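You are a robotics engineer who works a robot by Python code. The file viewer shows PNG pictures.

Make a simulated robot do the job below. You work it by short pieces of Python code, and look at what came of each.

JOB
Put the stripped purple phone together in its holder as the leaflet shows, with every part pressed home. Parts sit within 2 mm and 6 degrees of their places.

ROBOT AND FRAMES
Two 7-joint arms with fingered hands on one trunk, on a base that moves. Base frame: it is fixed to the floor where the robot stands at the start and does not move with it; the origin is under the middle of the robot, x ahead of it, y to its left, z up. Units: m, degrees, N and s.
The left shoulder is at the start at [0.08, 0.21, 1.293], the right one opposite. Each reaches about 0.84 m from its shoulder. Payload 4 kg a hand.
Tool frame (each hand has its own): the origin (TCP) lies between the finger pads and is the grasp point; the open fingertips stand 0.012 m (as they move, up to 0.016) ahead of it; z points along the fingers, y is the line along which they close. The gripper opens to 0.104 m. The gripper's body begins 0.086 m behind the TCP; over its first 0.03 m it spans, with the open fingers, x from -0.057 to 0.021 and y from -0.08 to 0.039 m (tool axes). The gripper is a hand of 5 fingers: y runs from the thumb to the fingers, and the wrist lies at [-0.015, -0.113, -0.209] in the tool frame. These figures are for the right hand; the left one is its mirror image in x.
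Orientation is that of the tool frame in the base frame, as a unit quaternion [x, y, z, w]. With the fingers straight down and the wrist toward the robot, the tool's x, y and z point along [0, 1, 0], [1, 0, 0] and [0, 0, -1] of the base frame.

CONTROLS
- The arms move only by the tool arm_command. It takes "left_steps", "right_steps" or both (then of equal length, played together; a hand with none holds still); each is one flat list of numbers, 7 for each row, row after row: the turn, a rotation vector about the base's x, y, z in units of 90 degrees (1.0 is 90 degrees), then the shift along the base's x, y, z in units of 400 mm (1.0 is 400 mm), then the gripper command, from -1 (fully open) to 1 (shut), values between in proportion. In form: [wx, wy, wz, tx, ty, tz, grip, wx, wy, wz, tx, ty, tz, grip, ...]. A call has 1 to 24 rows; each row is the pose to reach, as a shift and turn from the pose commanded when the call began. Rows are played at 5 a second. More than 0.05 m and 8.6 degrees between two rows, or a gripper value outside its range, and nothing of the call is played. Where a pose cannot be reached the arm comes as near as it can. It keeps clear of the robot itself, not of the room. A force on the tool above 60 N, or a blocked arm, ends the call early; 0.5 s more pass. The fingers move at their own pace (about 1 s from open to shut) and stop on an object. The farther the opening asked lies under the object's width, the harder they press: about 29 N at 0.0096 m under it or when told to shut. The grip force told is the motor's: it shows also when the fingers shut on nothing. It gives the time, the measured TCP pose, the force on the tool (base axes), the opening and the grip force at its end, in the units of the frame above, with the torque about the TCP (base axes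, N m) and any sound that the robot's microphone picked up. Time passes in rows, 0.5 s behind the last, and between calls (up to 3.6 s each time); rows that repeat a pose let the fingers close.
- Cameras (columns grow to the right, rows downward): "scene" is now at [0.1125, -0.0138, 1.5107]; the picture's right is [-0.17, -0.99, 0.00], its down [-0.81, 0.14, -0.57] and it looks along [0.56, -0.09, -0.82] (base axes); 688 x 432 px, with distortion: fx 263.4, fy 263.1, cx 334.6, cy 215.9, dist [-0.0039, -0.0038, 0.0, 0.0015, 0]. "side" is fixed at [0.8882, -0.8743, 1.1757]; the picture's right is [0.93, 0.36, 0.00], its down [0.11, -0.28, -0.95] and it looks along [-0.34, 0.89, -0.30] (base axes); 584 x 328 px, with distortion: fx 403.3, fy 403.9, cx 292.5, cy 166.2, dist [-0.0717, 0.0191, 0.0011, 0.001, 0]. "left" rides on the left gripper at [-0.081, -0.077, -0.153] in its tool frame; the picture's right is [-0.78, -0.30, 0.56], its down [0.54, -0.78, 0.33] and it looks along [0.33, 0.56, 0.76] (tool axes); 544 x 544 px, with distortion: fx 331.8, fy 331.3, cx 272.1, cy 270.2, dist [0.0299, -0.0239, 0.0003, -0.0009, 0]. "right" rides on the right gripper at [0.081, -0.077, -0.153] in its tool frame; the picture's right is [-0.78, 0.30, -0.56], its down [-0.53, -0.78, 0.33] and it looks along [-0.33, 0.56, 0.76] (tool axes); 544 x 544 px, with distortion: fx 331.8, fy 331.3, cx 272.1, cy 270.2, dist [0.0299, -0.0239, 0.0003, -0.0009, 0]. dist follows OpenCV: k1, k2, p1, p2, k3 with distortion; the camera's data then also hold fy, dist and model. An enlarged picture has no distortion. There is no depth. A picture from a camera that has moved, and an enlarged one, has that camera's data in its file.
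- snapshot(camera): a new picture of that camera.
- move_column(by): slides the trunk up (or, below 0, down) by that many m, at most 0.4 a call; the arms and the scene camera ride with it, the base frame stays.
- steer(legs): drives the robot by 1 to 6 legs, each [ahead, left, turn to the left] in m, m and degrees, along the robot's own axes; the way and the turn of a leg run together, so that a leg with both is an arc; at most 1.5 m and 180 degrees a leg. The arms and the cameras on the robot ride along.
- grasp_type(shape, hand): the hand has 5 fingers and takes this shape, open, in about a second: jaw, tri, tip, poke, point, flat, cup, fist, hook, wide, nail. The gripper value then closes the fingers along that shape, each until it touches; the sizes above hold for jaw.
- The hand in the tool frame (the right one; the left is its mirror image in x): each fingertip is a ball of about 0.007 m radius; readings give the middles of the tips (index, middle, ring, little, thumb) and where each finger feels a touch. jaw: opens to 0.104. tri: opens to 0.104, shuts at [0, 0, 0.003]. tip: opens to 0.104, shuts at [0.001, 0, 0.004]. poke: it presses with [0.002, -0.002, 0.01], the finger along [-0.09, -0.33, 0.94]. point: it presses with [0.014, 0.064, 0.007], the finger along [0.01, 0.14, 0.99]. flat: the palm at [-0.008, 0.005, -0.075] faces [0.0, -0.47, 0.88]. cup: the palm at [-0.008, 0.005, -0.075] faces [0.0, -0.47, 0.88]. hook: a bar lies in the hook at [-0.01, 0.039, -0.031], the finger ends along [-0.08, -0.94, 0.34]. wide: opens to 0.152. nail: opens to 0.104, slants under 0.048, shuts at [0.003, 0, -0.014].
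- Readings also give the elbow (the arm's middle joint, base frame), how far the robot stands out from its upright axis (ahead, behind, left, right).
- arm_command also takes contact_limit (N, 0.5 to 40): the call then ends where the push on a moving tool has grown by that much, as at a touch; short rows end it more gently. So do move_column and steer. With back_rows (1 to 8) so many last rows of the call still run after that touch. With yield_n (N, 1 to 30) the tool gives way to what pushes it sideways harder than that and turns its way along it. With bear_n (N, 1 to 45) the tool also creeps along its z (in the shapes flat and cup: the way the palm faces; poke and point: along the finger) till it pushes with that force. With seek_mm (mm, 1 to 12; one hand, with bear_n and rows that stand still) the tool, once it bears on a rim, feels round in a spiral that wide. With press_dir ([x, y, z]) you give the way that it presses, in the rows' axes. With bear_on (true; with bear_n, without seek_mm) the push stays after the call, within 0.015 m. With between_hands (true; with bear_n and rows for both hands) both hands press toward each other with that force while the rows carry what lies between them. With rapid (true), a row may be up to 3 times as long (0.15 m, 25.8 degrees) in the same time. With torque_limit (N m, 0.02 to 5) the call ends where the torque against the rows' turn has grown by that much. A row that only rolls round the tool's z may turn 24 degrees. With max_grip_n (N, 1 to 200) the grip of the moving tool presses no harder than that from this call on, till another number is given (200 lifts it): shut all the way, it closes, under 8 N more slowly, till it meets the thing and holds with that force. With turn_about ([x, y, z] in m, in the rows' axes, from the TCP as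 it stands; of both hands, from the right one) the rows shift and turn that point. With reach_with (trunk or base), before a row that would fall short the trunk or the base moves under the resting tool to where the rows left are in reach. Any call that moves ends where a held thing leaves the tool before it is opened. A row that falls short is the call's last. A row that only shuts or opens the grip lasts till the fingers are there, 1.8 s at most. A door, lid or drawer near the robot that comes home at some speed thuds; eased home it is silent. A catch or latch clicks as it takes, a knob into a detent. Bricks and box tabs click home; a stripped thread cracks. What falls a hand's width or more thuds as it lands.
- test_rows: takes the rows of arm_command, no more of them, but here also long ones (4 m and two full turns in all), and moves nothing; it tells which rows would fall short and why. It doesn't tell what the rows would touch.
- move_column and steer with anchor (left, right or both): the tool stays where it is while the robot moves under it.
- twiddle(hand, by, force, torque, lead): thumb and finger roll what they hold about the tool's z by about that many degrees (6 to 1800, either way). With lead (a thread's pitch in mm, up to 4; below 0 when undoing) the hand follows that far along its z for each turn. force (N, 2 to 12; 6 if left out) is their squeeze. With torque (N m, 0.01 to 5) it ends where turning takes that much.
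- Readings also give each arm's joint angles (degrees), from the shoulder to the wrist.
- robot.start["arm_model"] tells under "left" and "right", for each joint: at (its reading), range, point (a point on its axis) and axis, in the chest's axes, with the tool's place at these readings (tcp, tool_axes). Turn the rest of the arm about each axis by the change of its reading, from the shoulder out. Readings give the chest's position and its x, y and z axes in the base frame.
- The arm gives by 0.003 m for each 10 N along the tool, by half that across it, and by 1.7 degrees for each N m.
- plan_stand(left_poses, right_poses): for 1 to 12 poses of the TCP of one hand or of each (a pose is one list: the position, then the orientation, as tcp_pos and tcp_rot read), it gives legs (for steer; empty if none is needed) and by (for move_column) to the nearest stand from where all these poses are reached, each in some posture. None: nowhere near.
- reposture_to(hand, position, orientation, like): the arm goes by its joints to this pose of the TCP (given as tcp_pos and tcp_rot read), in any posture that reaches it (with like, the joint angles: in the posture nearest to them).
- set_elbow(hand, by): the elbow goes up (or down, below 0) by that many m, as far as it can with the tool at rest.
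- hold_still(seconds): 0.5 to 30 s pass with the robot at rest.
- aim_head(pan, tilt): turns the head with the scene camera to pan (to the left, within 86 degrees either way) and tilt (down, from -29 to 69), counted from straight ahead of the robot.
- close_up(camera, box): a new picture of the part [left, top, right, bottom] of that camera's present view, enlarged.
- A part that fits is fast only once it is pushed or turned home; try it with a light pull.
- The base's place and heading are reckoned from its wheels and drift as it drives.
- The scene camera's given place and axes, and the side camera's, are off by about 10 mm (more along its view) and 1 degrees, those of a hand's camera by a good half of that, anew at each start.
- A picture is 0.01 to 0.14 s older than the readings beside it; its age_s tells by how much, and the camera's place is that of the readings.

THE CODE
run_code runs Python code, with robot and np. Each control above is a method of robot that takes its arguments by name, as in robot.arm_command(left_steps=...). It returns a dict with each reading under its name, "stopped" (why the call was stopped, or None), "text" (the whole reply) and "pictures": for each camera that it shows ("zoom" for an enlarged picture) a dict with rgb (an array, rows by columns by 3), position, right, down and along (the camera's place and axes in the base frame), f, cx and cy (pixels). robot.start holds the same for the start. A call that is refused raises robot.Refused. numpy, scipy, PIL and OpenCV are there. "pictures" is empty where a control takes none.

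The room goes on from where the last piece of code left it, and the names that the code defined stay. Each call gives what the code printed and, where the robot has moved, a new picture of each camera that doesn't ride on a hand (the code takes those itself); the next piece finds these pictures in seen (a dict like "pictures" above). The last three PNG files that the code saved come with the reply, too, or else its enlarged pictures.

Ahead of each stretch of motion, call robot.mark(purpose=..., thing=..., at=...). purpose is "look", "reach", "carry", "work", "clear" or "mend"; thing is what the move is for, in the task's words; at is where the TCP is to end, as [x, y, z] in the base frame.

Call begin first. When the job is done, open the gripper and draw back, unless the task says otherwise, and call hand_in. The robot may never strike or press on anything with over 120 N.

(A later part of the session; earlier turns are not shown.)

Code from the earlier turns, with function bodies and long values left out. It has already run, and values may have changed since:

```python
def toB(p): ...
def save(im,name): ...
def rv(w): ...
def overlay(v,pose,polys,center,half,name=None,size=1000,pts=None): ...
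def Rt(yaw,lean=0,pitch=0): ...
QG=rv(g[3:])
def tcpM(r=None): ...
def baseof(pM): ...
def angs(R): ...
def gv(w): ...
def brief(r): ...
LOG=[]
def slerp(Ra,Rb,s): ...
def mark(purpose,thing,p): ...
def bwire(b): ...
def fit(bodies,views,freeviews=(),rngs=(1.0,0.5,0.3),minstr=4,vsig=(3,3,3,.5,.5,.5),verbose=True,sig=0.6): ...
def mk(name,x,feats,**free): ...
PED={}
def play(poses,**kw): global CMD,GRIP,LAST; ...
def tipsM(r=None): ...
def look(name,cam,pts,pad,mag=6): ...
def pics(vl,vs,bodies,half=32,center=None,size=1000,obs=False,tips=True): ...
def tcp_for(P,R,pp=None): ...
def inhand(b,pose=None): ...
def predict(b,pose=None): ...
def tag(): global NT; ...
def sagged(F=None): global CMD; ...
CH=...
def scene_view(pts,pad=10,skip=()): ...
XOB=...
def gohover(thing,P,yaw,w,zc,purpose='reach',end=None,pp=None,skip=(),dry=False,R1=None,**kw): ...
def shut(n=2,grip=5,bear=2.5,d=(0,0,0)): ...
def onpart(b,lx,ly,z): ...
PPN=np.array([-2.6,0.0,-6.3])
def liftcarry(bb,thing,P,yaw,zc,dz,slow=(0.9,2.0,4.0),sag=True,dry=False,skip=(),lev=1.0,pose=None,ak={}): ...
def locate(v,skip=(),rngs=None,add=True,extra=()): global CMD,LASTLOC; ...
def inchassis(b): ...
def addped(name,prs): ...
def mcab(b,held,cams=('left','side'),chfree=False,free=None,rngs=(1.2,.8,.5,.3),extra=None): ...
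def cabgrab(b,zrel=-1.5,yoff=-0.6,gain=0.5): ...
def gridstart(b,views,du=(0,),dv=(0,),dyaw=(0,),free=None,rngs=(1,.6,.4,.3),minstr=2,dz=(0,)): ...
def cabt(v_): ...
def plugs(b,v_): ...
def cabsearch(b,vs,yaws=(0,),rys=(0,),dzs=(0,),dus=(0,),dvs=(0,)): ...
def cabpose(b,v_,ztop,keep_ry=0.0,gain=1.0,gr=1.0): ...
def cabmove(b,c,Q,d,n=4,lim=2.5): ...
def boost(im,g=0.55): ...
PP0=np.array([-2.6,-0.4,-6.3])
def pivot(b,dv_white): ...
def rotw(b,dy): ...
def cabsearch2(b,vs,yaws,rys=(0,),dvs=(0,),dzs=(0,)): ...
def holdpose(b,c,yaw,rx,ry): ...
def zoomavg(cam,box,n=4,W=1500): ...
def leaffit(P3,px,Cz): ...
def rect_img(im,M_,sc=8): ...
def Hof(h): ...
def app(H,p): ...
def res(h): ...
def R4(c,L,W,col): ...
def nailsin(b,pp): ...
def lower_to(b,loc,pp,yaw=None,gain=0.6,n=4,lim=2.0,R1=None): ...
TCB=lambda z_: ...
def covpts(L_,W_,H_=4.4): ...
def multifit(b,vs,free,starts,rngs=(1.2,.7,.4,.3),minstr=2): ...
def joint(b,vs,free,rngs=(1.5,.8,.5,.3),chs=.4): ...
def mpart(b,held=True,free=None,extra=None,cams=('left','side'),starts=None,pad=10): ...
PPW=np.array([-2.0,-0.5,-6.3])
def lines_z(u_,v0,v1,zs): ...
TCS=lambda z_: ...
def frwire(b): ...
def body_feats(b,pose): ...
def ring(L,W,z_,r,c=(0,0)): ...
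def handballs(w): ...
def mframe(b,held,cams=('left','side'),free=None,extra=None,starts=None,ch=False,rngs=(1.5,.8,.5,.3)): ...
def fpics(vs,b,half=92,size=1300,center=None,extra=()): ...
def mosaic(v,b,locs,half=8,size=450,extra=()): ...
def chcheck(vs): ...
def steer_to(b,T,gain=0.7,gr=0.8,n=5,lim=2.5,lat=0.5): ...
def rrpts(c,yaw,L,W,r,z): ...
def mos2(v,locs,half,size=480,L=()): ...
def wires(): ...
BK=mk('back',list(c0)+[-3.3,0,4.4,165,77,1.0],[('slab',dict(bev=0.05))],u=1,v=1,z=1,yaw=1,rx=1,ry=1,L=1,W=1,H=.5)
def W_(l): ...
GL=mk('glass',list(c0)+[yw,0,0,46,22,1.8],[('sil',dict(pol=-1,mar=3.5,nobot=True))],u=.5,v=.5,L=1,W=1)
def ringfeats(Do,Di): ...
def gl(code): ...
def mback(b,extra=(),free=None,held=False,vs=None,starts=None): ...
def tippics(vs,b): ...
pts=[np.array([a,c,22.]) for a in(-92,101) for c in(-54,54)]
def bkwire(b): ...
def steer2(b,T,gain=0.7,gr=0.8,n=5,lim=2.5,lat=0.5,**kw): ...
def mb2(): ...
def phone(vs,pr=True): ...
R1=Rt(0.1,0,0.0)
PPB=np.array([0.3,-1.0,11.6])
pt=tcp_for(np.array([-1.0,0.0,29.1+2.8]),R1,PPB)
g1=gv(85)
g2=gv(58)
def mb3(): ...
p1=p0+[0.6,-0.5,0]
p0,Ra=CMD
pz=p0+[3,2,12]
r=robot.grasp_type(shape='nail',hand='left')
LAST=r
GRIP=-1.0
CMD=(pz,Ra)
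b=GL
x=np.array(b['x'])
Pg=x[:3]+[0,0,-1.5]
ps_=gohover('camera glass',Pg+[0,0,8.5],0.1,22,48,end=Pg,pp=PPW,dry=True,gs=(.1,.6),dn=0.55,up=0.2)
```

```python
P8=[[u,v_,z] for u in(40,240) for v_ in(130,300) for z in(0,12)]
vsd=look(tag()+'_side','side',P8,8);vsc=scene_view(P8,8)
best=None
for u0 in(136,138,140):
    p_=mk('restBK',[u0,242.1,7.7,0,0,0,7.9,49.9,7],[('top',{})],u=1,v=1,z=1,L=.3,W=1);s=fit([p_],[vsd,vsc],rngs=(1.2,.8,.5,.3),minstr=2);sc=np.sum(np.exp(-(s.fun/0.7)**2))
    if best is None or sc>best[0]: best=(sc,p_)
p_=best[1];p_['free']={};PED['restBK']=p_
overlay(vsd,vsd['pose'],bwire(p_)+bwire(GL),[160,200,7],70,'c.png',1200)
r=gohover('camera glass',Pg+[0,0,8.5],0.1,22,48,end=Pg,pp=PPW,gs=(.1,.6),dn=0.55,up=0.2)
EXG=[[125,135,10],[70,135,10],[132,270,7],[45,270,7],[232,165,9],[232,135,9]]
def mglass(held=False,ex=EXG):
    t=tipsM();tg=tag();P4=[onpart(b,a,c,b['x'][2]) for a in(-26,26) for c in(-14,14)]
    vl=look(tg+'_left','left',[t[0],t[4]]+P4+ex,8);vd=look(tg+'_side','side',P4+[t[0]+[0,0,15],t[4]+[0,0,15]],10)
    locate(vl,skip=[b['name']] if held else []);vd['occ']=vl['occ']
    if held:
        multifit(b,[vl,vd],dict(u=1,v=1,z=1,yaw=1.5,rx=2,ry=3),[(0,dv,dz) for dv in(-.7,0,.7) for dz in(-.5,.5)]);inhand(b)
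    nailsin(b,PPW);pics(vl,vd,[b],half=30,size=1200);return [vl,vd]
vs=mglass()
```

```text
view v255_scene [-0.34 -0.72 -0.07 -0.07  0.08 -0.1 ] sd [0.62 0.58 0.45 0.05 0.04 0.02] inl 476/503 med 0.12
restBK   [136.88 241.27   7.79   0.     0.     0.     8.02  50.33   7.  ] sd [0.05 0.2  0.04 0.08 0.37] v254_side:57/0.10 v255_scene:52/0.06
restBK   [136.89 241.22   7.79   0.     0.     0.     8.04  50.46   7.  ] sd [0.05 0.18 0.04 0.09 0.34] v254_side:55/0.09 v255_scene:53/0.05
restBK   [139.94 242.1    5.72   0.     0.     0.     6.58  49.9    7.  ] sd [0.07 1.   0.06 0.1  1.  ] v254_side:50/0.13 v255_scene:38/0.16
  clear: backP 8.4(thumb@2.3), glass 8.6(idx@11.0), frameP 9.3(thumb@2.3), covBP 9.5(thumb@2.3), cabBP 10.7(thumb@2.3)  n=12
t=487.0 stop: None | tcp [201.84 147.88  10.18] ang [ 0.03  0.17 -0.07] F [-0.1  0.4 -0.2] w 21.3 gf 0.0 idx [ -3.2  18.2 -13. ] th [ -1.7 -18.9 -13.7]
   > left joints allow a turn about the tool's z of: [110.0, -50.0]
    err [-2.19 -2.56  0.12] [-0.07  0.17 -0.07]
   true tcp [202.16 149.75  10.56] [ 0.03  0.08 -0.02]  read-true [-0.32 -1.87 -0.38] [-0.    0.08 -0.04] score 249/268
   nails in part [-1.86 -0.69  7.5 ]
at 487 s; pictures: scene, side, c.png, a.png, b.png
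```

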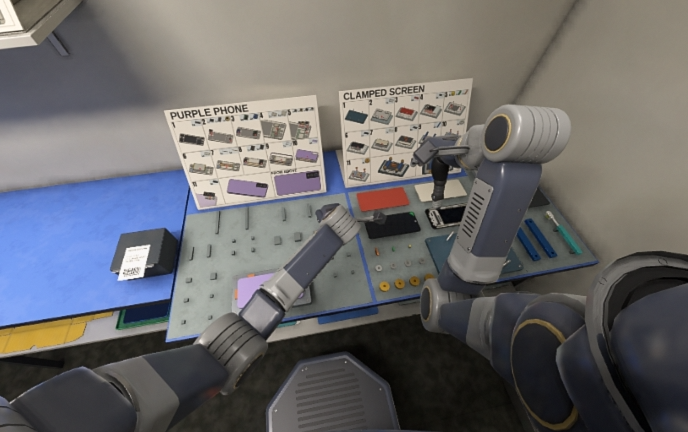

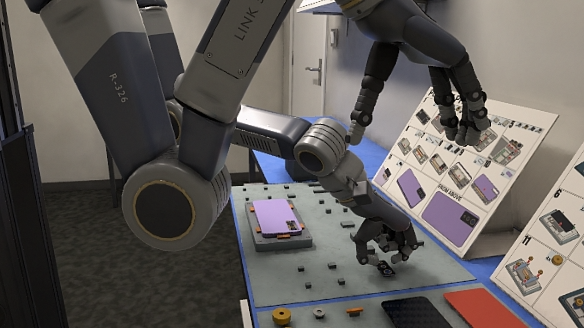

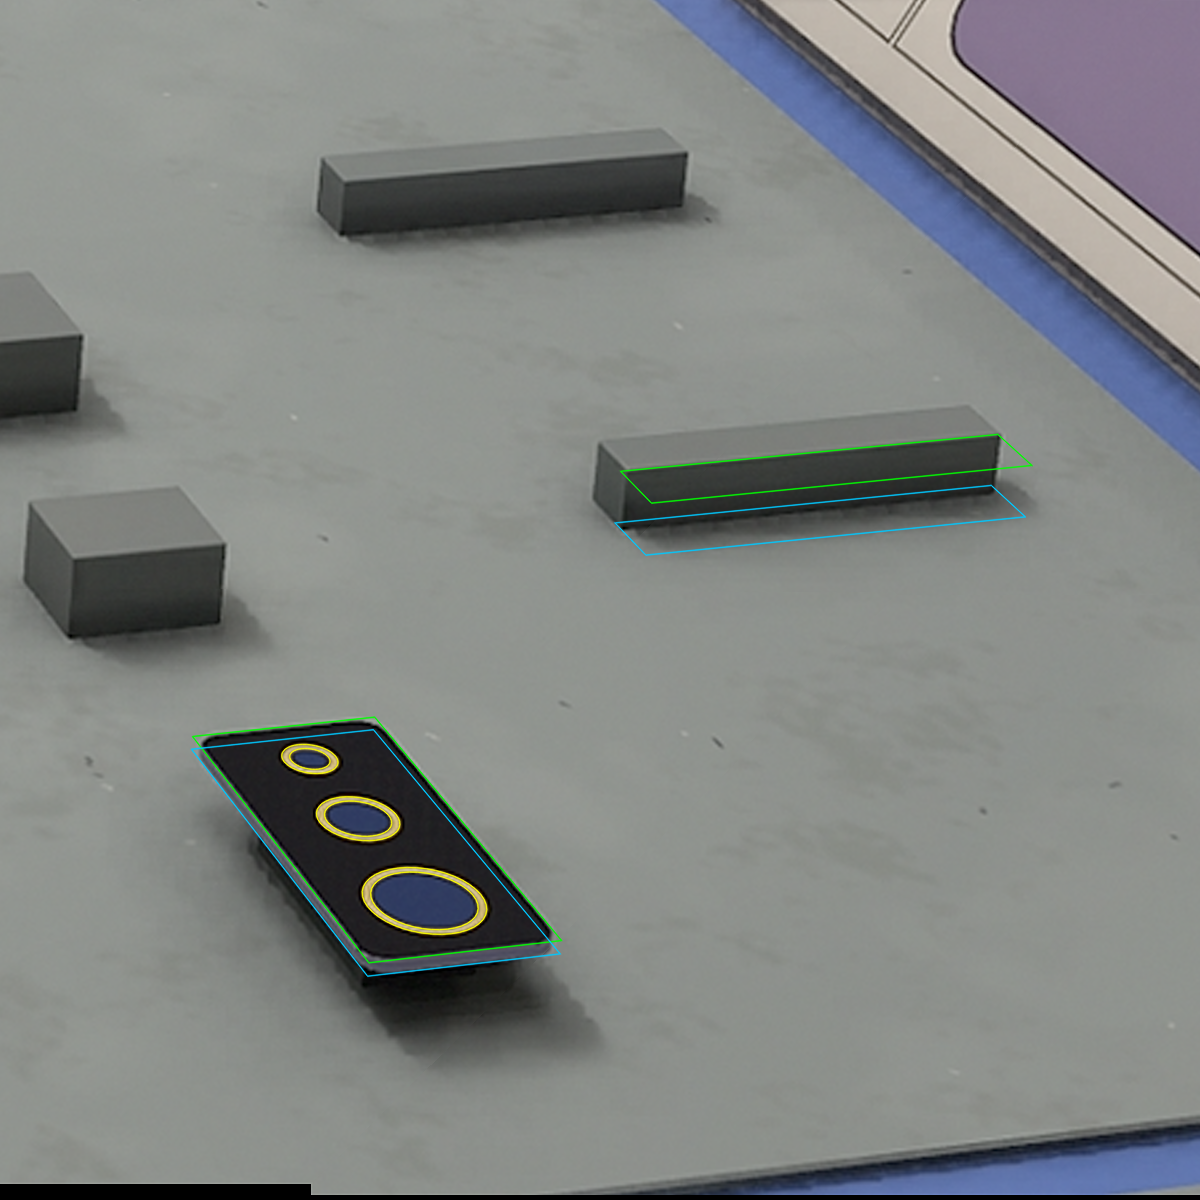

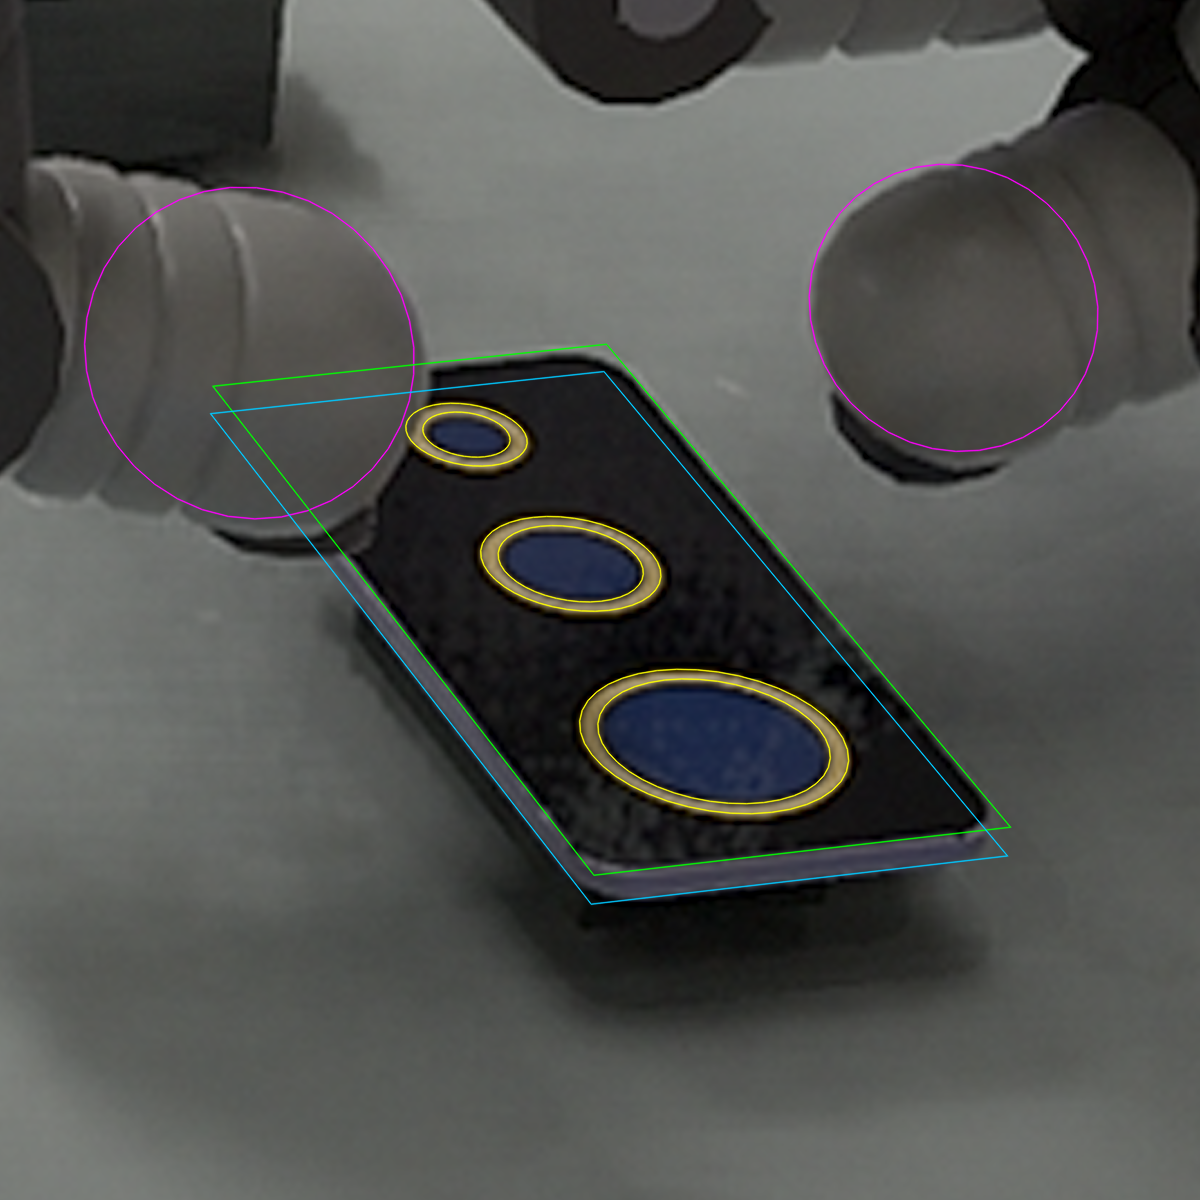

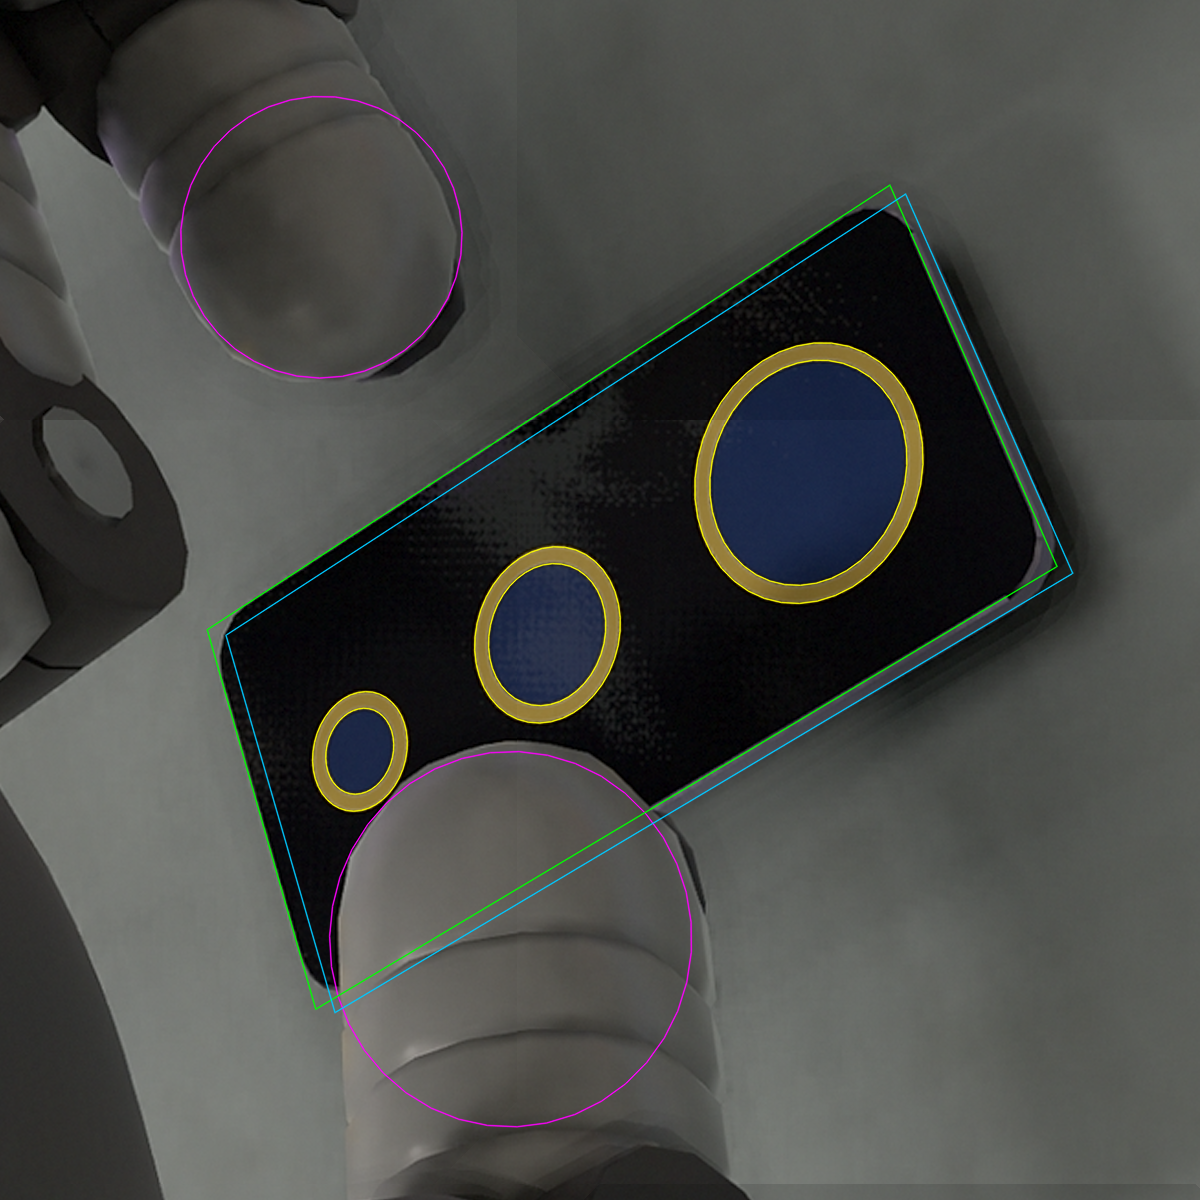

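```python
p_=mk('restBK',[129,242.1,7.7,0,0,0,7.9,49.9,7],[('top',{})],u=1,v=1,z=1,L=.3,W=1);fit([p_],[vsd,vsc],rngs=(1.2,.8,.5,.3),minstr=2);p_['free']={};PED['restBK']=p_;XOB.pop('restBK',None)
locate(vs[0]);nailsin(b,PPW)
r=lower_to(b,[0,0,-1.8],PPW,gain=0.7,n=5,lim=2.0)
vs=mglass()
```

```text
restBK   [129.   241.87   7.78   0.     0.     0.     7.73  49.88   7.  ] sd [0.04 0.08 0.03 0.06 0.15] v254_side:88/0.06 v255_scene:88/0.06
   true tcp [202.15 149.76  10.55] [ 0.03  0.09 -0.01]  read-true [-0.32 -1.87 -0.37] [-0.    0.08 -0.06] score 239/260
   nails in part [-1.87 -0.69  7.49]
  cmd [ 1.31  0.49 -9.29]
t=488.4 stop: None | tcp [204.54 150.3    0.49] ang [ 0.03  0.17 -0.07] F [ 0.1 -0.2 -0.5] w 21.3 gf 0.1 idx [ -3.2  18.2 -13. ] th [ -1.7 -18.9 -13.7]
   > left joints allow a turn about the tool's z of: [110.0, -50.0]
    err [ 1.07  0.06 -0.78] [-0.07  0.14 -0.05]
   true tcp [204.37 150.84   1.23] [ 0.03  0.04 -0.06]  read-true [ 0.16 -0.54 -0.74] [-0.01  0.12 -0.01] score 223/252
   nails in part [ 0.35  0.39 -1.84]
at 488 s; pictures: scene, side, a.png, b.png
```

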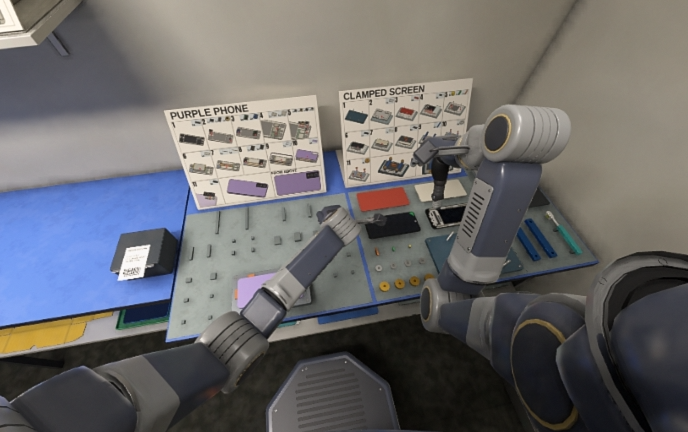

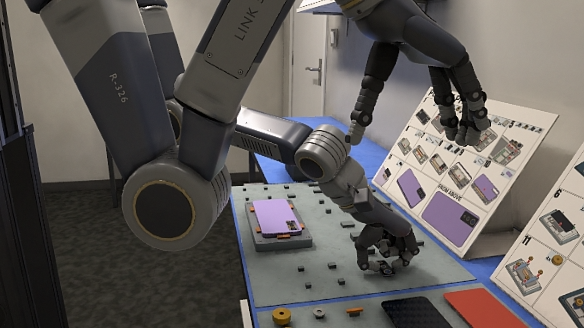

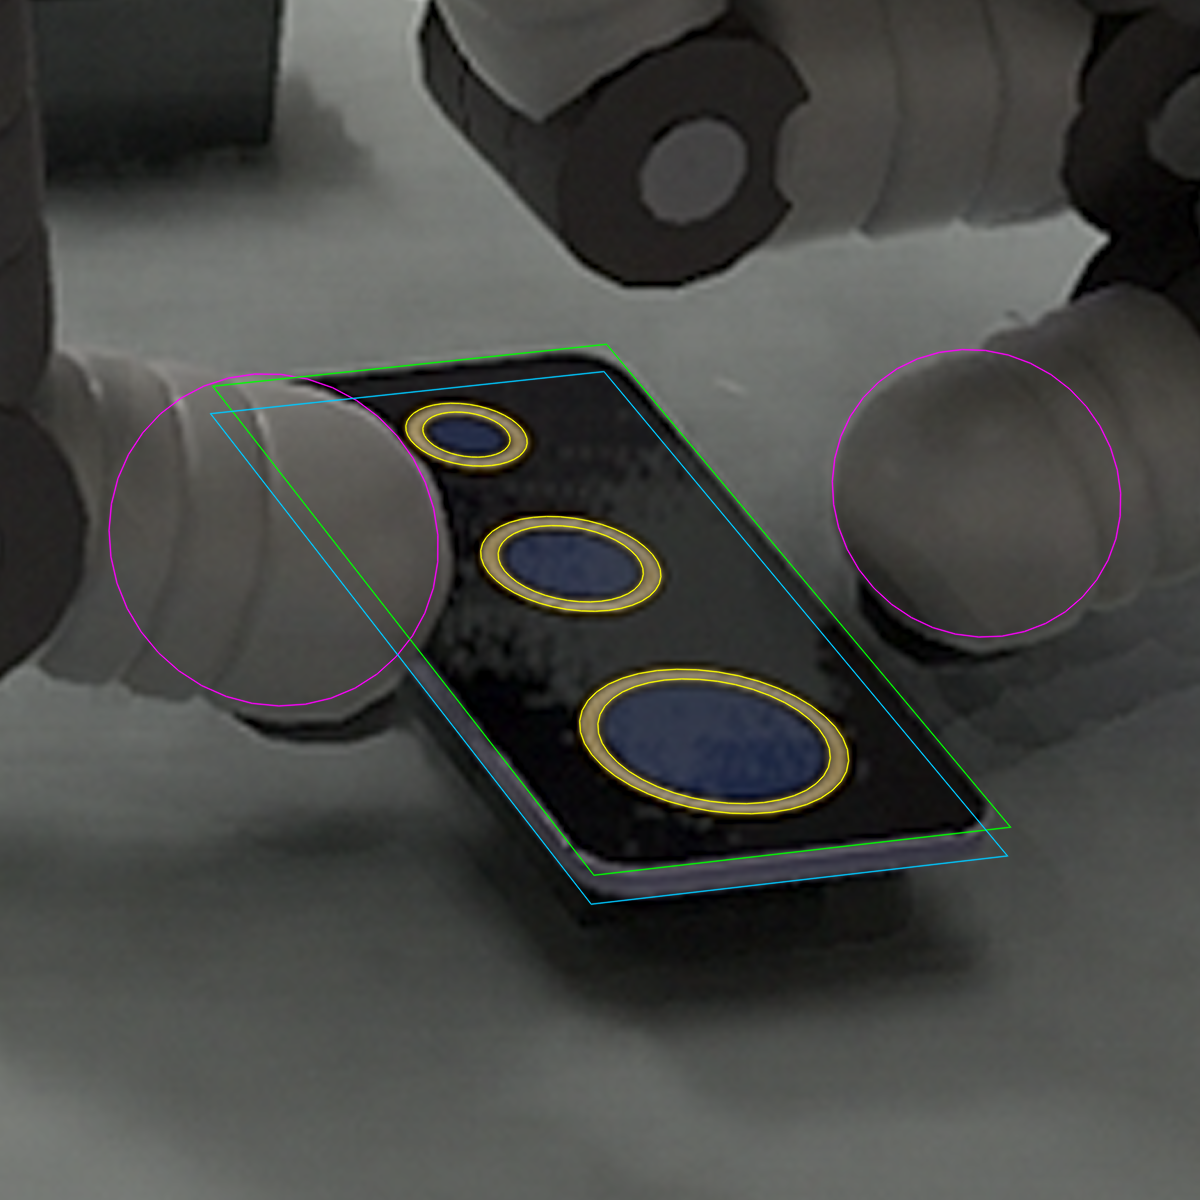

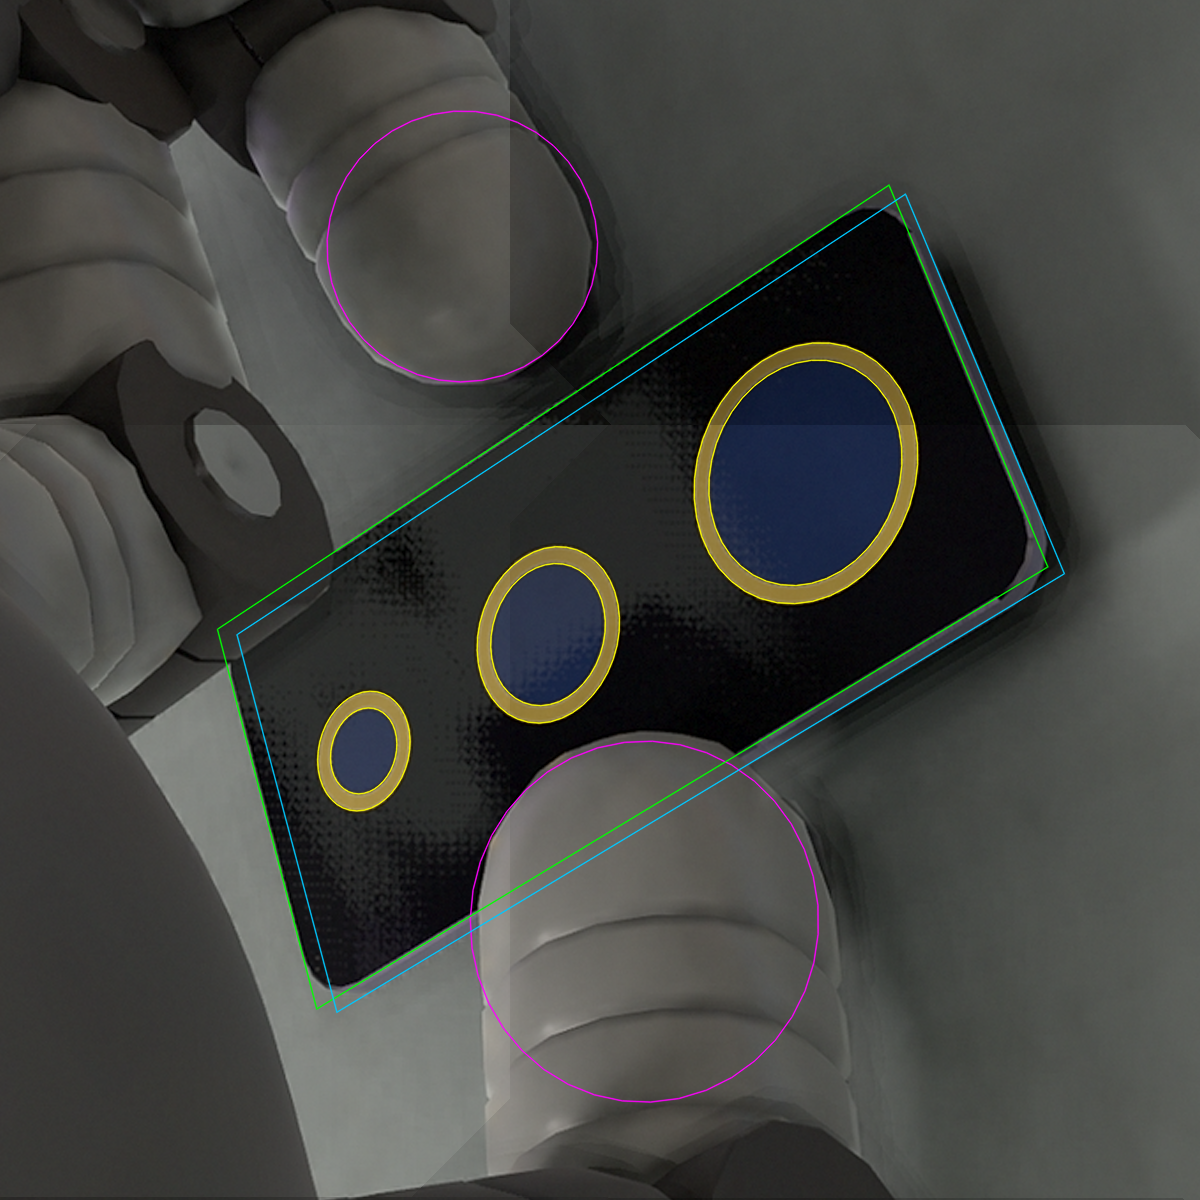

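```python
r=shut(n=2,grip=5,bear=None,d=(0,-0.1,0))
vs=mglass(held=True)
```

```text
t=489.7 stop: None | tcp [205.06 150.19   0.69] ang [ 0.03  0.17 -0.07] F [-0.3  0.2 -0.5] w 15.5 gf 5.0 idx [ -2.5  14.6 -13.1] th [ -2.5 -16.9 -14.9]
   > left_touch: [[-0.0016, 0.0097, -0.0093], -, -, -, [-0.0052, -0.0123, -0.0088]]
   > left joints allow a turn about the tool's z of: [110.0, -50.0]
    err [ 0.69 -0.55 -0.54] [-0.01  0.12 -0.01]
   true tcp [205.6  150.58   1.9 ] [ 0.1   0.04 -0.03]  read-true [-0.54 -0.39 -1.22] [-0.07  0.13 -0.03] score 54/64
glass    [207.69 149.87   9.86   1.5    1.03  -0.    45.8   21.8    1.6 ] sd [0.03 0.03 0.06 0.04 0.17 0.06] v258_left:176/0.10 v258_side:66/0.55
   score 182
   in hand [-2.08 -0.71 -7.96]
   nails in part [-0.08  0.19 -1.66]
at 490 s; pictures: scene, side, a.png, b.png
```

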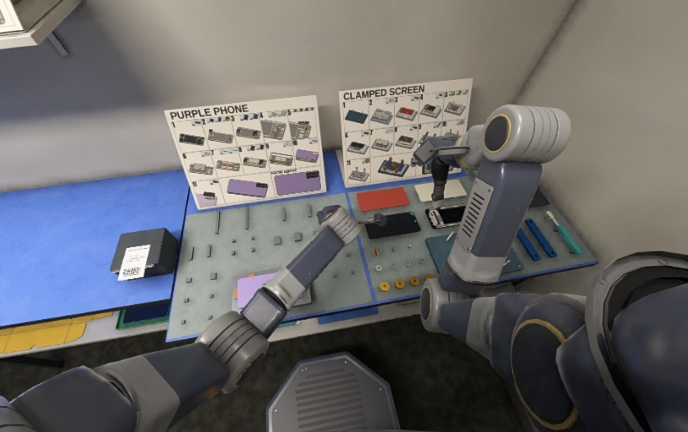

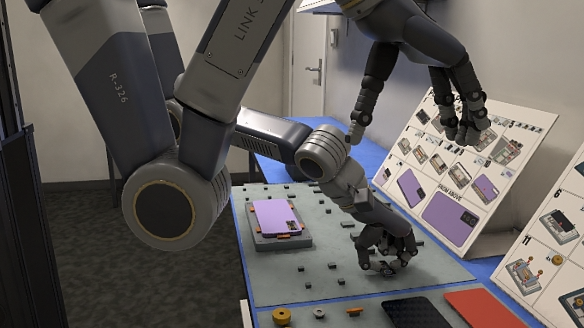

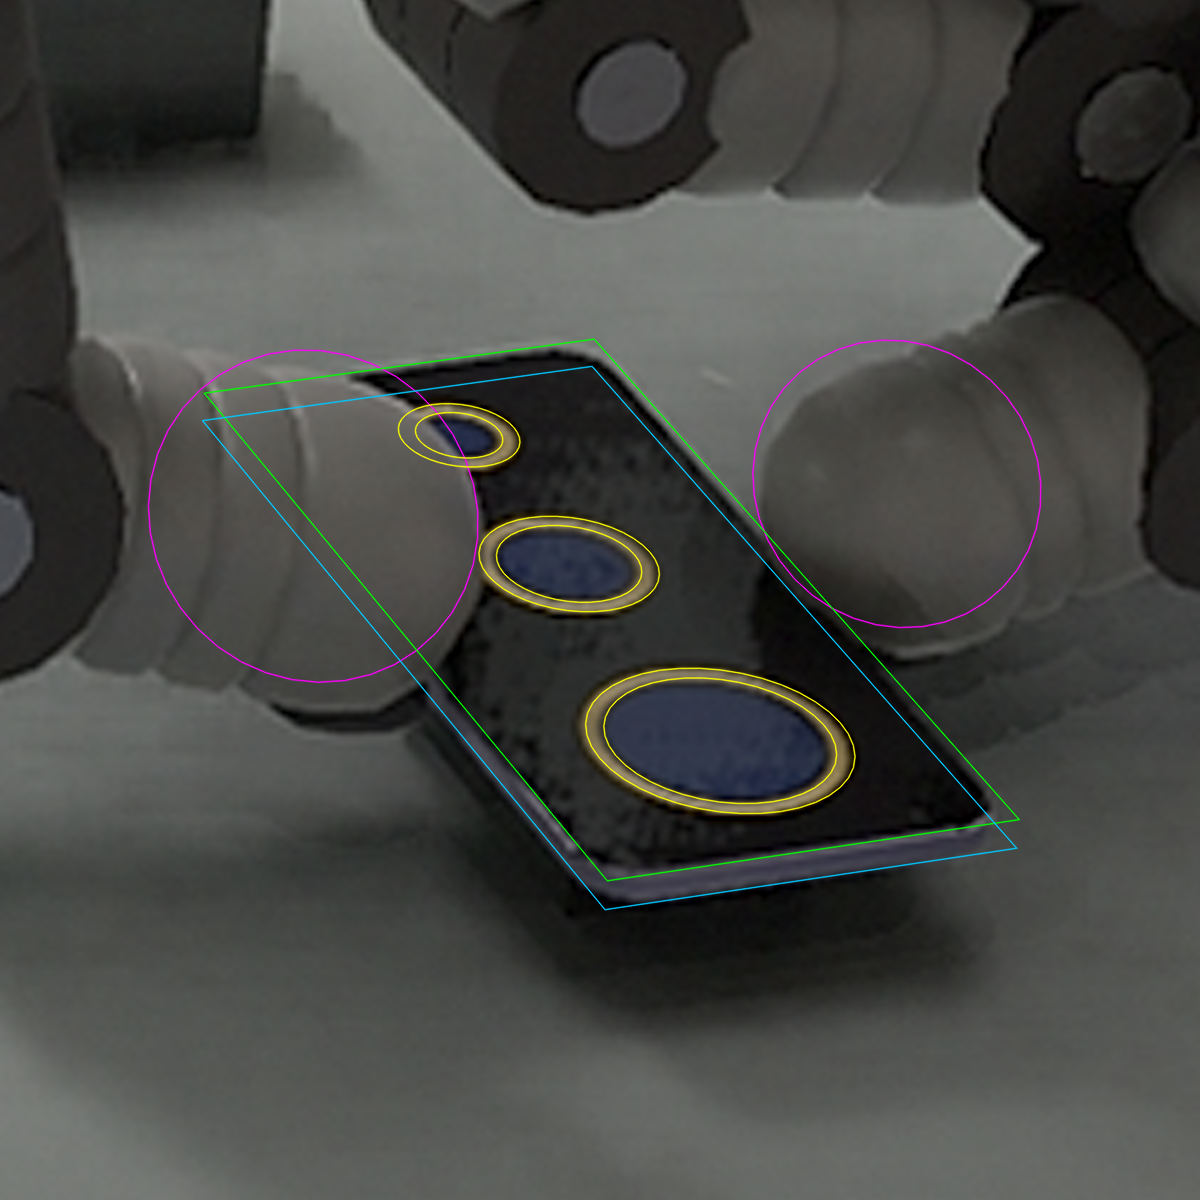

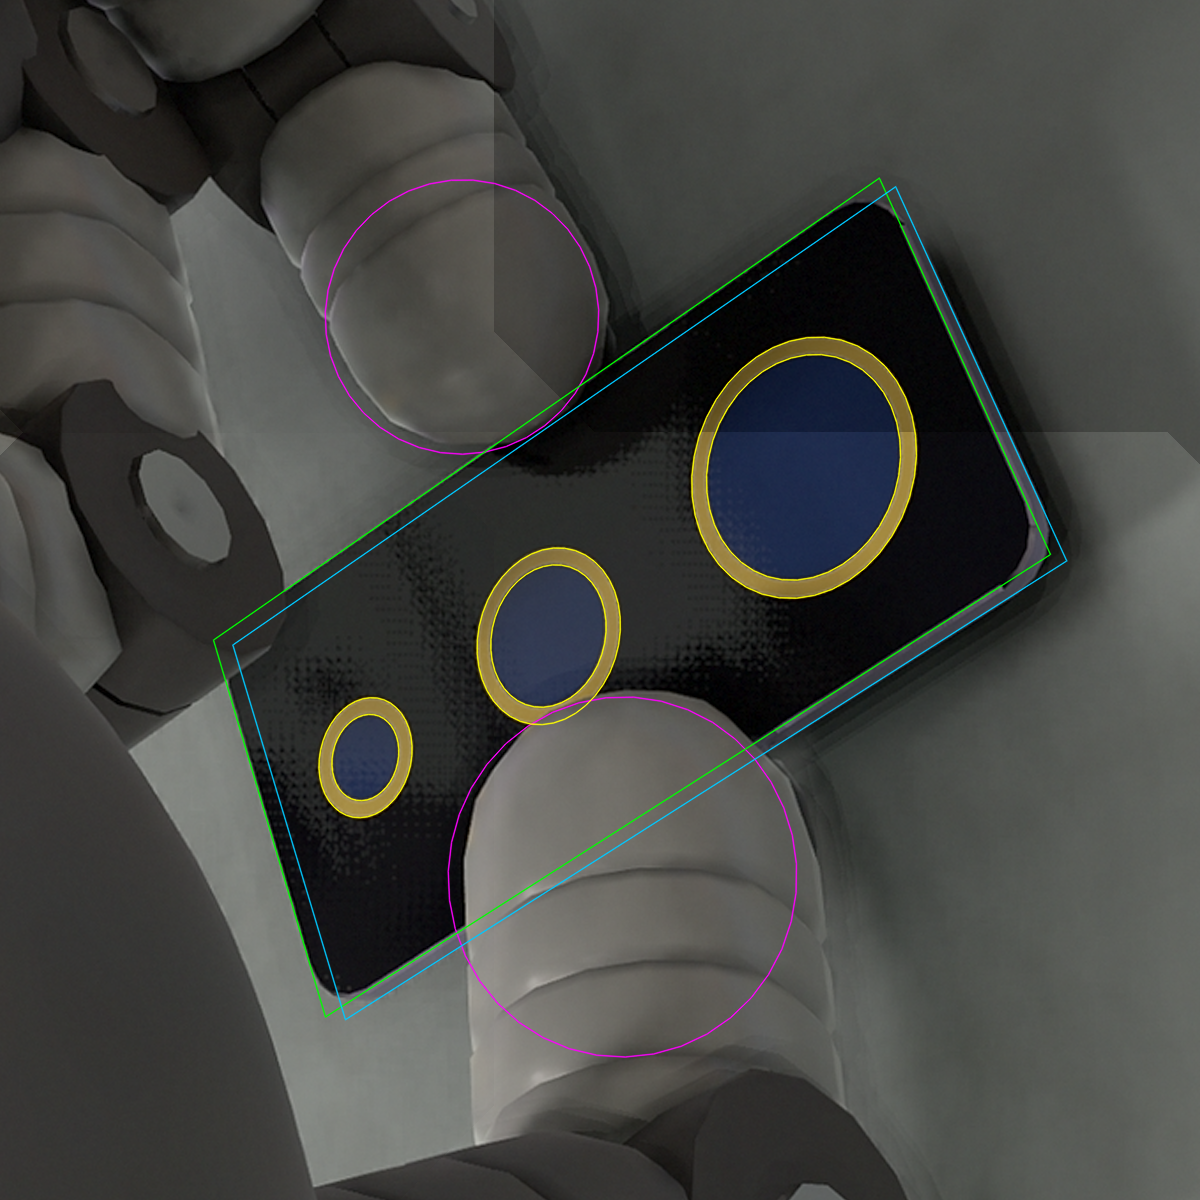

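```python
b['gone']=True;b['wgrip']=16;b['pts']=np.array([[a,c,-2.9] for a in np.linspace(-22,22,9) for c in np.linspace(-10,10,5)])
CH['x'][0],CH['x'][1],CH['x'][3]=0.15,-0.03,0.17
TG=np.array(CH['x'][:3])*[1,1,0]+rv([0,0,0.17])@[56.5,23.03,0];TG[2]=29.45;print(TG)
pose=holdpose(b,TG+[0,0,7.0],0.17,0.5,0);print(np.round(angs(pose[1]),2))
ps_=liftcarry(b,'camera glass',None,0,36,5.8,slow=(1.0,2.3,4.5),pose=pose,dry=True,ak=dict(step=30,up=0.45,dn=0.75))
r=liftcarry(b,'camera glass',None,0,36,5.8,slow=(1.0,2.3,4.5),pose=pose,ak=dict(step=30,up=0.45,dn=0.75))
```

```text
[56.5814 23.1675 29.45  ]
[-1.23  0.03 -0.56]
  to [54.51 23.85 28.48] [-1.2  0.  -0.6]
  clear: backP 5.6(part@10.0), frameP 6.5(part@10.0), covBP 6.7(part@10.0), cam1L 6.7(part@10.0), cam2L 6.7(part@10.0), cam3L 7.4(part@10.0)  n=11
every row is in reach
left fingertips at the last pose, as now bent (base frame): [[0.648, -0.191, 0.842], [0.626, -0.191, 0.882], [0.615, -0.179, 0.89], [0.608, -0.17, 0.895], [0.621, -0.208, 0.844]]
  to [54.51 23.85 28.48] [-1.2  0.  -0.6]
  clear: backP 5.6(part@10.0), frameP 6.5(part@10.0), covBP 6.7(part@10.0), cam1L 6.7(part@10.0), cam2L 6.7(part@10.0), cam3L 7.4(part@10.0)  n=11
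t=493.3 stop: None | tcp [110.35  43.48  54.7 ] ang [-1.41 -0.06 -0.47] F [-0.6  1.3 -0.3] w 14.8 gf 4.9 idx [ -2.5  14.6 -13.1] th [ -2.5 -16.9 -14.9]
   > left_touch: [[-0.0006, 0.0103, -0.0095], -, -, -, [-0.0044, -0.0113, -0.0081]]
   > left joints allow a turn about the tool's z of: [230.0, -170.0]
    err [55.84 19.63 26.22] [ 0.09 -0.09 -0.18]
at 493 s; pictures: scene, side
```

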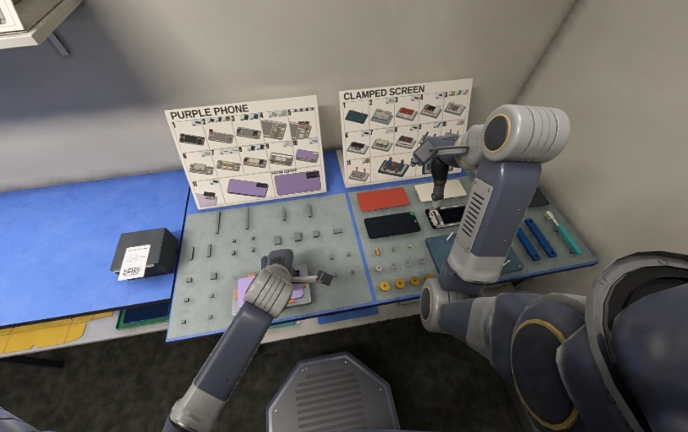

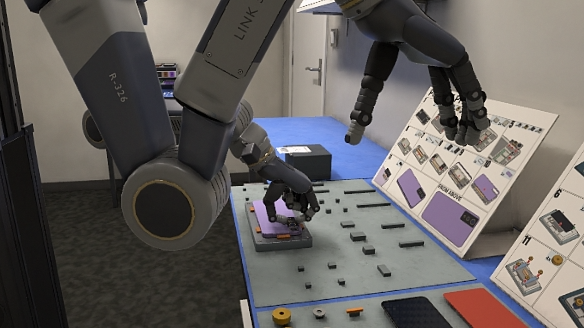

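```python
print(r['text']); print(LOG[-2][1]['left_joint angles'],LOG[-2][1]['left_tcp_pos'],np.round(baseof(pose[0]),4))
print([ (np.round(l[1]['left_joint angles'],0).tolist()) for l in LOG[-8:]])
```

```text
time: 493.3
left_tcp_pos: [0.6326, -0.1979, 0.8277]
left_tcp_rot: [0.482, 0.876, -0.004, -0.002]
left_wrist_force: [0.8, 1.2, -0.3]
left_moment: [0.02, 0.01, -0.02]
left_gripper_width: 0.0148
left_gripper_force: 4.9
left_shape: nail
left_fingertips: [[-0.0025, 0.0146, -0.0131], [0.0094, -0.0023, -0.0566], [0.0251, -0.006, -0.0635], [0.0358, -0.006, -0.0693], [-0.0025, -0.0169, -0.0149]]
left_touch: [[-0.0006, 0.0103, -0.0095], -, -, -, [-0.0044, -0.0113, -0.0081]]
left_joint angles: [-28.1, -7.7, -8.1, 101.4, -23.4, -64.2, 39.7]
left_elbow: [0.2285, -0.2299, 1.0023]
right_tcp_pos: [0.8538, -0.4355, 1.082]
right_tcp_rot: [0.475, 0.88, -0.001, 0.0]
right_wrist_force: [-0.1, -0.8, -0.2]
right_moment: [0.02, 0.0, -0.02]
right_gripper_width: 0.1036
right_gripper_force: 0.1
right_shape: jaw
right_fingertips: [[0.0052, 0.0576, 0.0032], [-0.0111, 0.0588, 0.0039], [-0.0283, 0.0582, 0.0004], [-0.043, 0.0565, -0.0185], [0.0009, -0.059, 0.0016]]
right_joint angles: [17.6, 28.2, 0.0, 122.5, 11.5, -114.5, -9.4]
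right_elbow: [0.6399, -0.5459, 1.024]
left joints allow a turn about the tool's z of: [230.0, -170.0]
trunk travel left (down, up): [-0.67, 0.17]
robot x, y, heading: [0.3407, -0.4477, 33.1]
stands out: [0.513, 0.27, 0.305, 0.335]
chest position: [0.3409, -0.4472, 1.2937]
chest axes: [[0.8366, 0.5477, -0.0017], [-0.5477, 0.8366, 0.0004], [0.0016, 0.0006, 1.0]]
head pan, tilt: [-9.5, 55.4]
[-36.9, 30.8, -11.7, 53.2, -24.4, -60.2, 56.8] [0.824, -0.252, 0.802] [ 0.5852 -0.1624  0.8015]
[[-26.0, -19.0, 1.0, 110.0, -15.0, -57.0, 32.0], [-27.0, -17.0, -2.0, 111.0, -20.0, -62.0, 34.0], [-26.0, -17.0, -2.0, 110.0, -20.0, -61.0, 34.0], [-27.0, -16.0, -3.0, 112.0, -20.0, -64.0, 34.0], [-36.0, 30.0, -12.0, 56.0, -24.0, -62.0, 55.0], [-37.0, 31.0, -12.0, 53.0, -24.0, -60.0, 57.0], [-37.0, 31.0, -12.0, 53.0, -24.0, -60.0, 57.0], [-28.0, -8.0, -8.0, 101.0, -23.0, -64.0, 40.0]]
at 493 s; pictures: none, as the robot has not moved
```

```python
GT=np.array([56.58,23.17,29.45])
cand=[np.array(p)-QG@toB(LOG[i][1]['left_tcp_pos']) for i,p in((-2,[205.06,150.19,0.69]),(-3,[204.54,150.3,0.49]),(-4,[201.84,147.88,10.18]))];print(cand)
TG=np.mean(cand,0);CMD=tcpM(LAST);print(np.round(CMD[0],2))
mark('carry','camera glass',pose[0]-[0,0,5.8])
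# phone as a landmark: back cover's window and outline
BKS=dict(BK,name='backS',feats=[('slab',dict(bev=0.1,sides='lt'))],free={})
def mg2(held=True,starts=None):
    if held: predict(b)
    t=tipsM();tg=tag();P4=[onpart(b,a,c,b['x'][2]+dz) for a in(-27,27) for c in(-15,15) for dz in(0,-8)]
    ex=[[a,c,22.] for a in(-62,101) for c in(-54,54)]+[[180,75,7],[180,5,7],[10,165,7],[150,165,10]]
    vl=look(tg+'_left','left',[t[0],t[4]]+P4+ex,8);vd=look(tg+'_side','side',P4+[t[0]+[0,0,12],t[4]+[0,0,12]],10)
    locate(vl,skip=[b['name']]);vd['occ']=vl['occ']
    if held: predict(b)
    multifit(b,[vl,vd],dict(u=1,v=1,z=1,yaw=1.5,rx=2,ry=3),starts or [(du,0,dz) for du in(-.6,0,.6) for dz in(-.6,0,.6)])
    if held: inhand(b)
    inchassis(b);nailsin(b,PPW)
    for v,f in((vd,'a.png'),(vl,'b.png')):
        overlay(v,v['pose'],frwire(b)[::2]+bkwire(BK)[::2],np.array(b['x'][:3])-[0,0,3],30,f,1200)
    return [vl,vd]
vs=mg2()
```

```text
[array([-0.083 ,  0.8225,  0.9538]), array([-0.0763,  0.8208,  0.9541]), array([-0.0766,  0.817 ,  0.9475])]
[53.69 21.13 26.2 ]
   true tcp [53.69 21.66 27.21] [-1.33  0.06 -0.48]  read-true [ 0.   -0.53 -1.01] [-0.08 -0.11  0.01] score 366/740
glass    [56.05 20.54 35.55 -0.16  1.23 -1.46 45.8  21.8   1.6 ] sd [0.03 0.03 0.05 0.04 0.17 0.06] v259_left:176/0.11 v259_side:72/0.45
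   score 204
   in hand [-2.38 -1.13 -8.33]
   in chassis [55.96 20.41 35.55] yaw -0.33 rx 1.23 ry -1.46
   nails in part [-0.42  0.58 -2.04]
at 493 s; pictures: a.png, b.png
```

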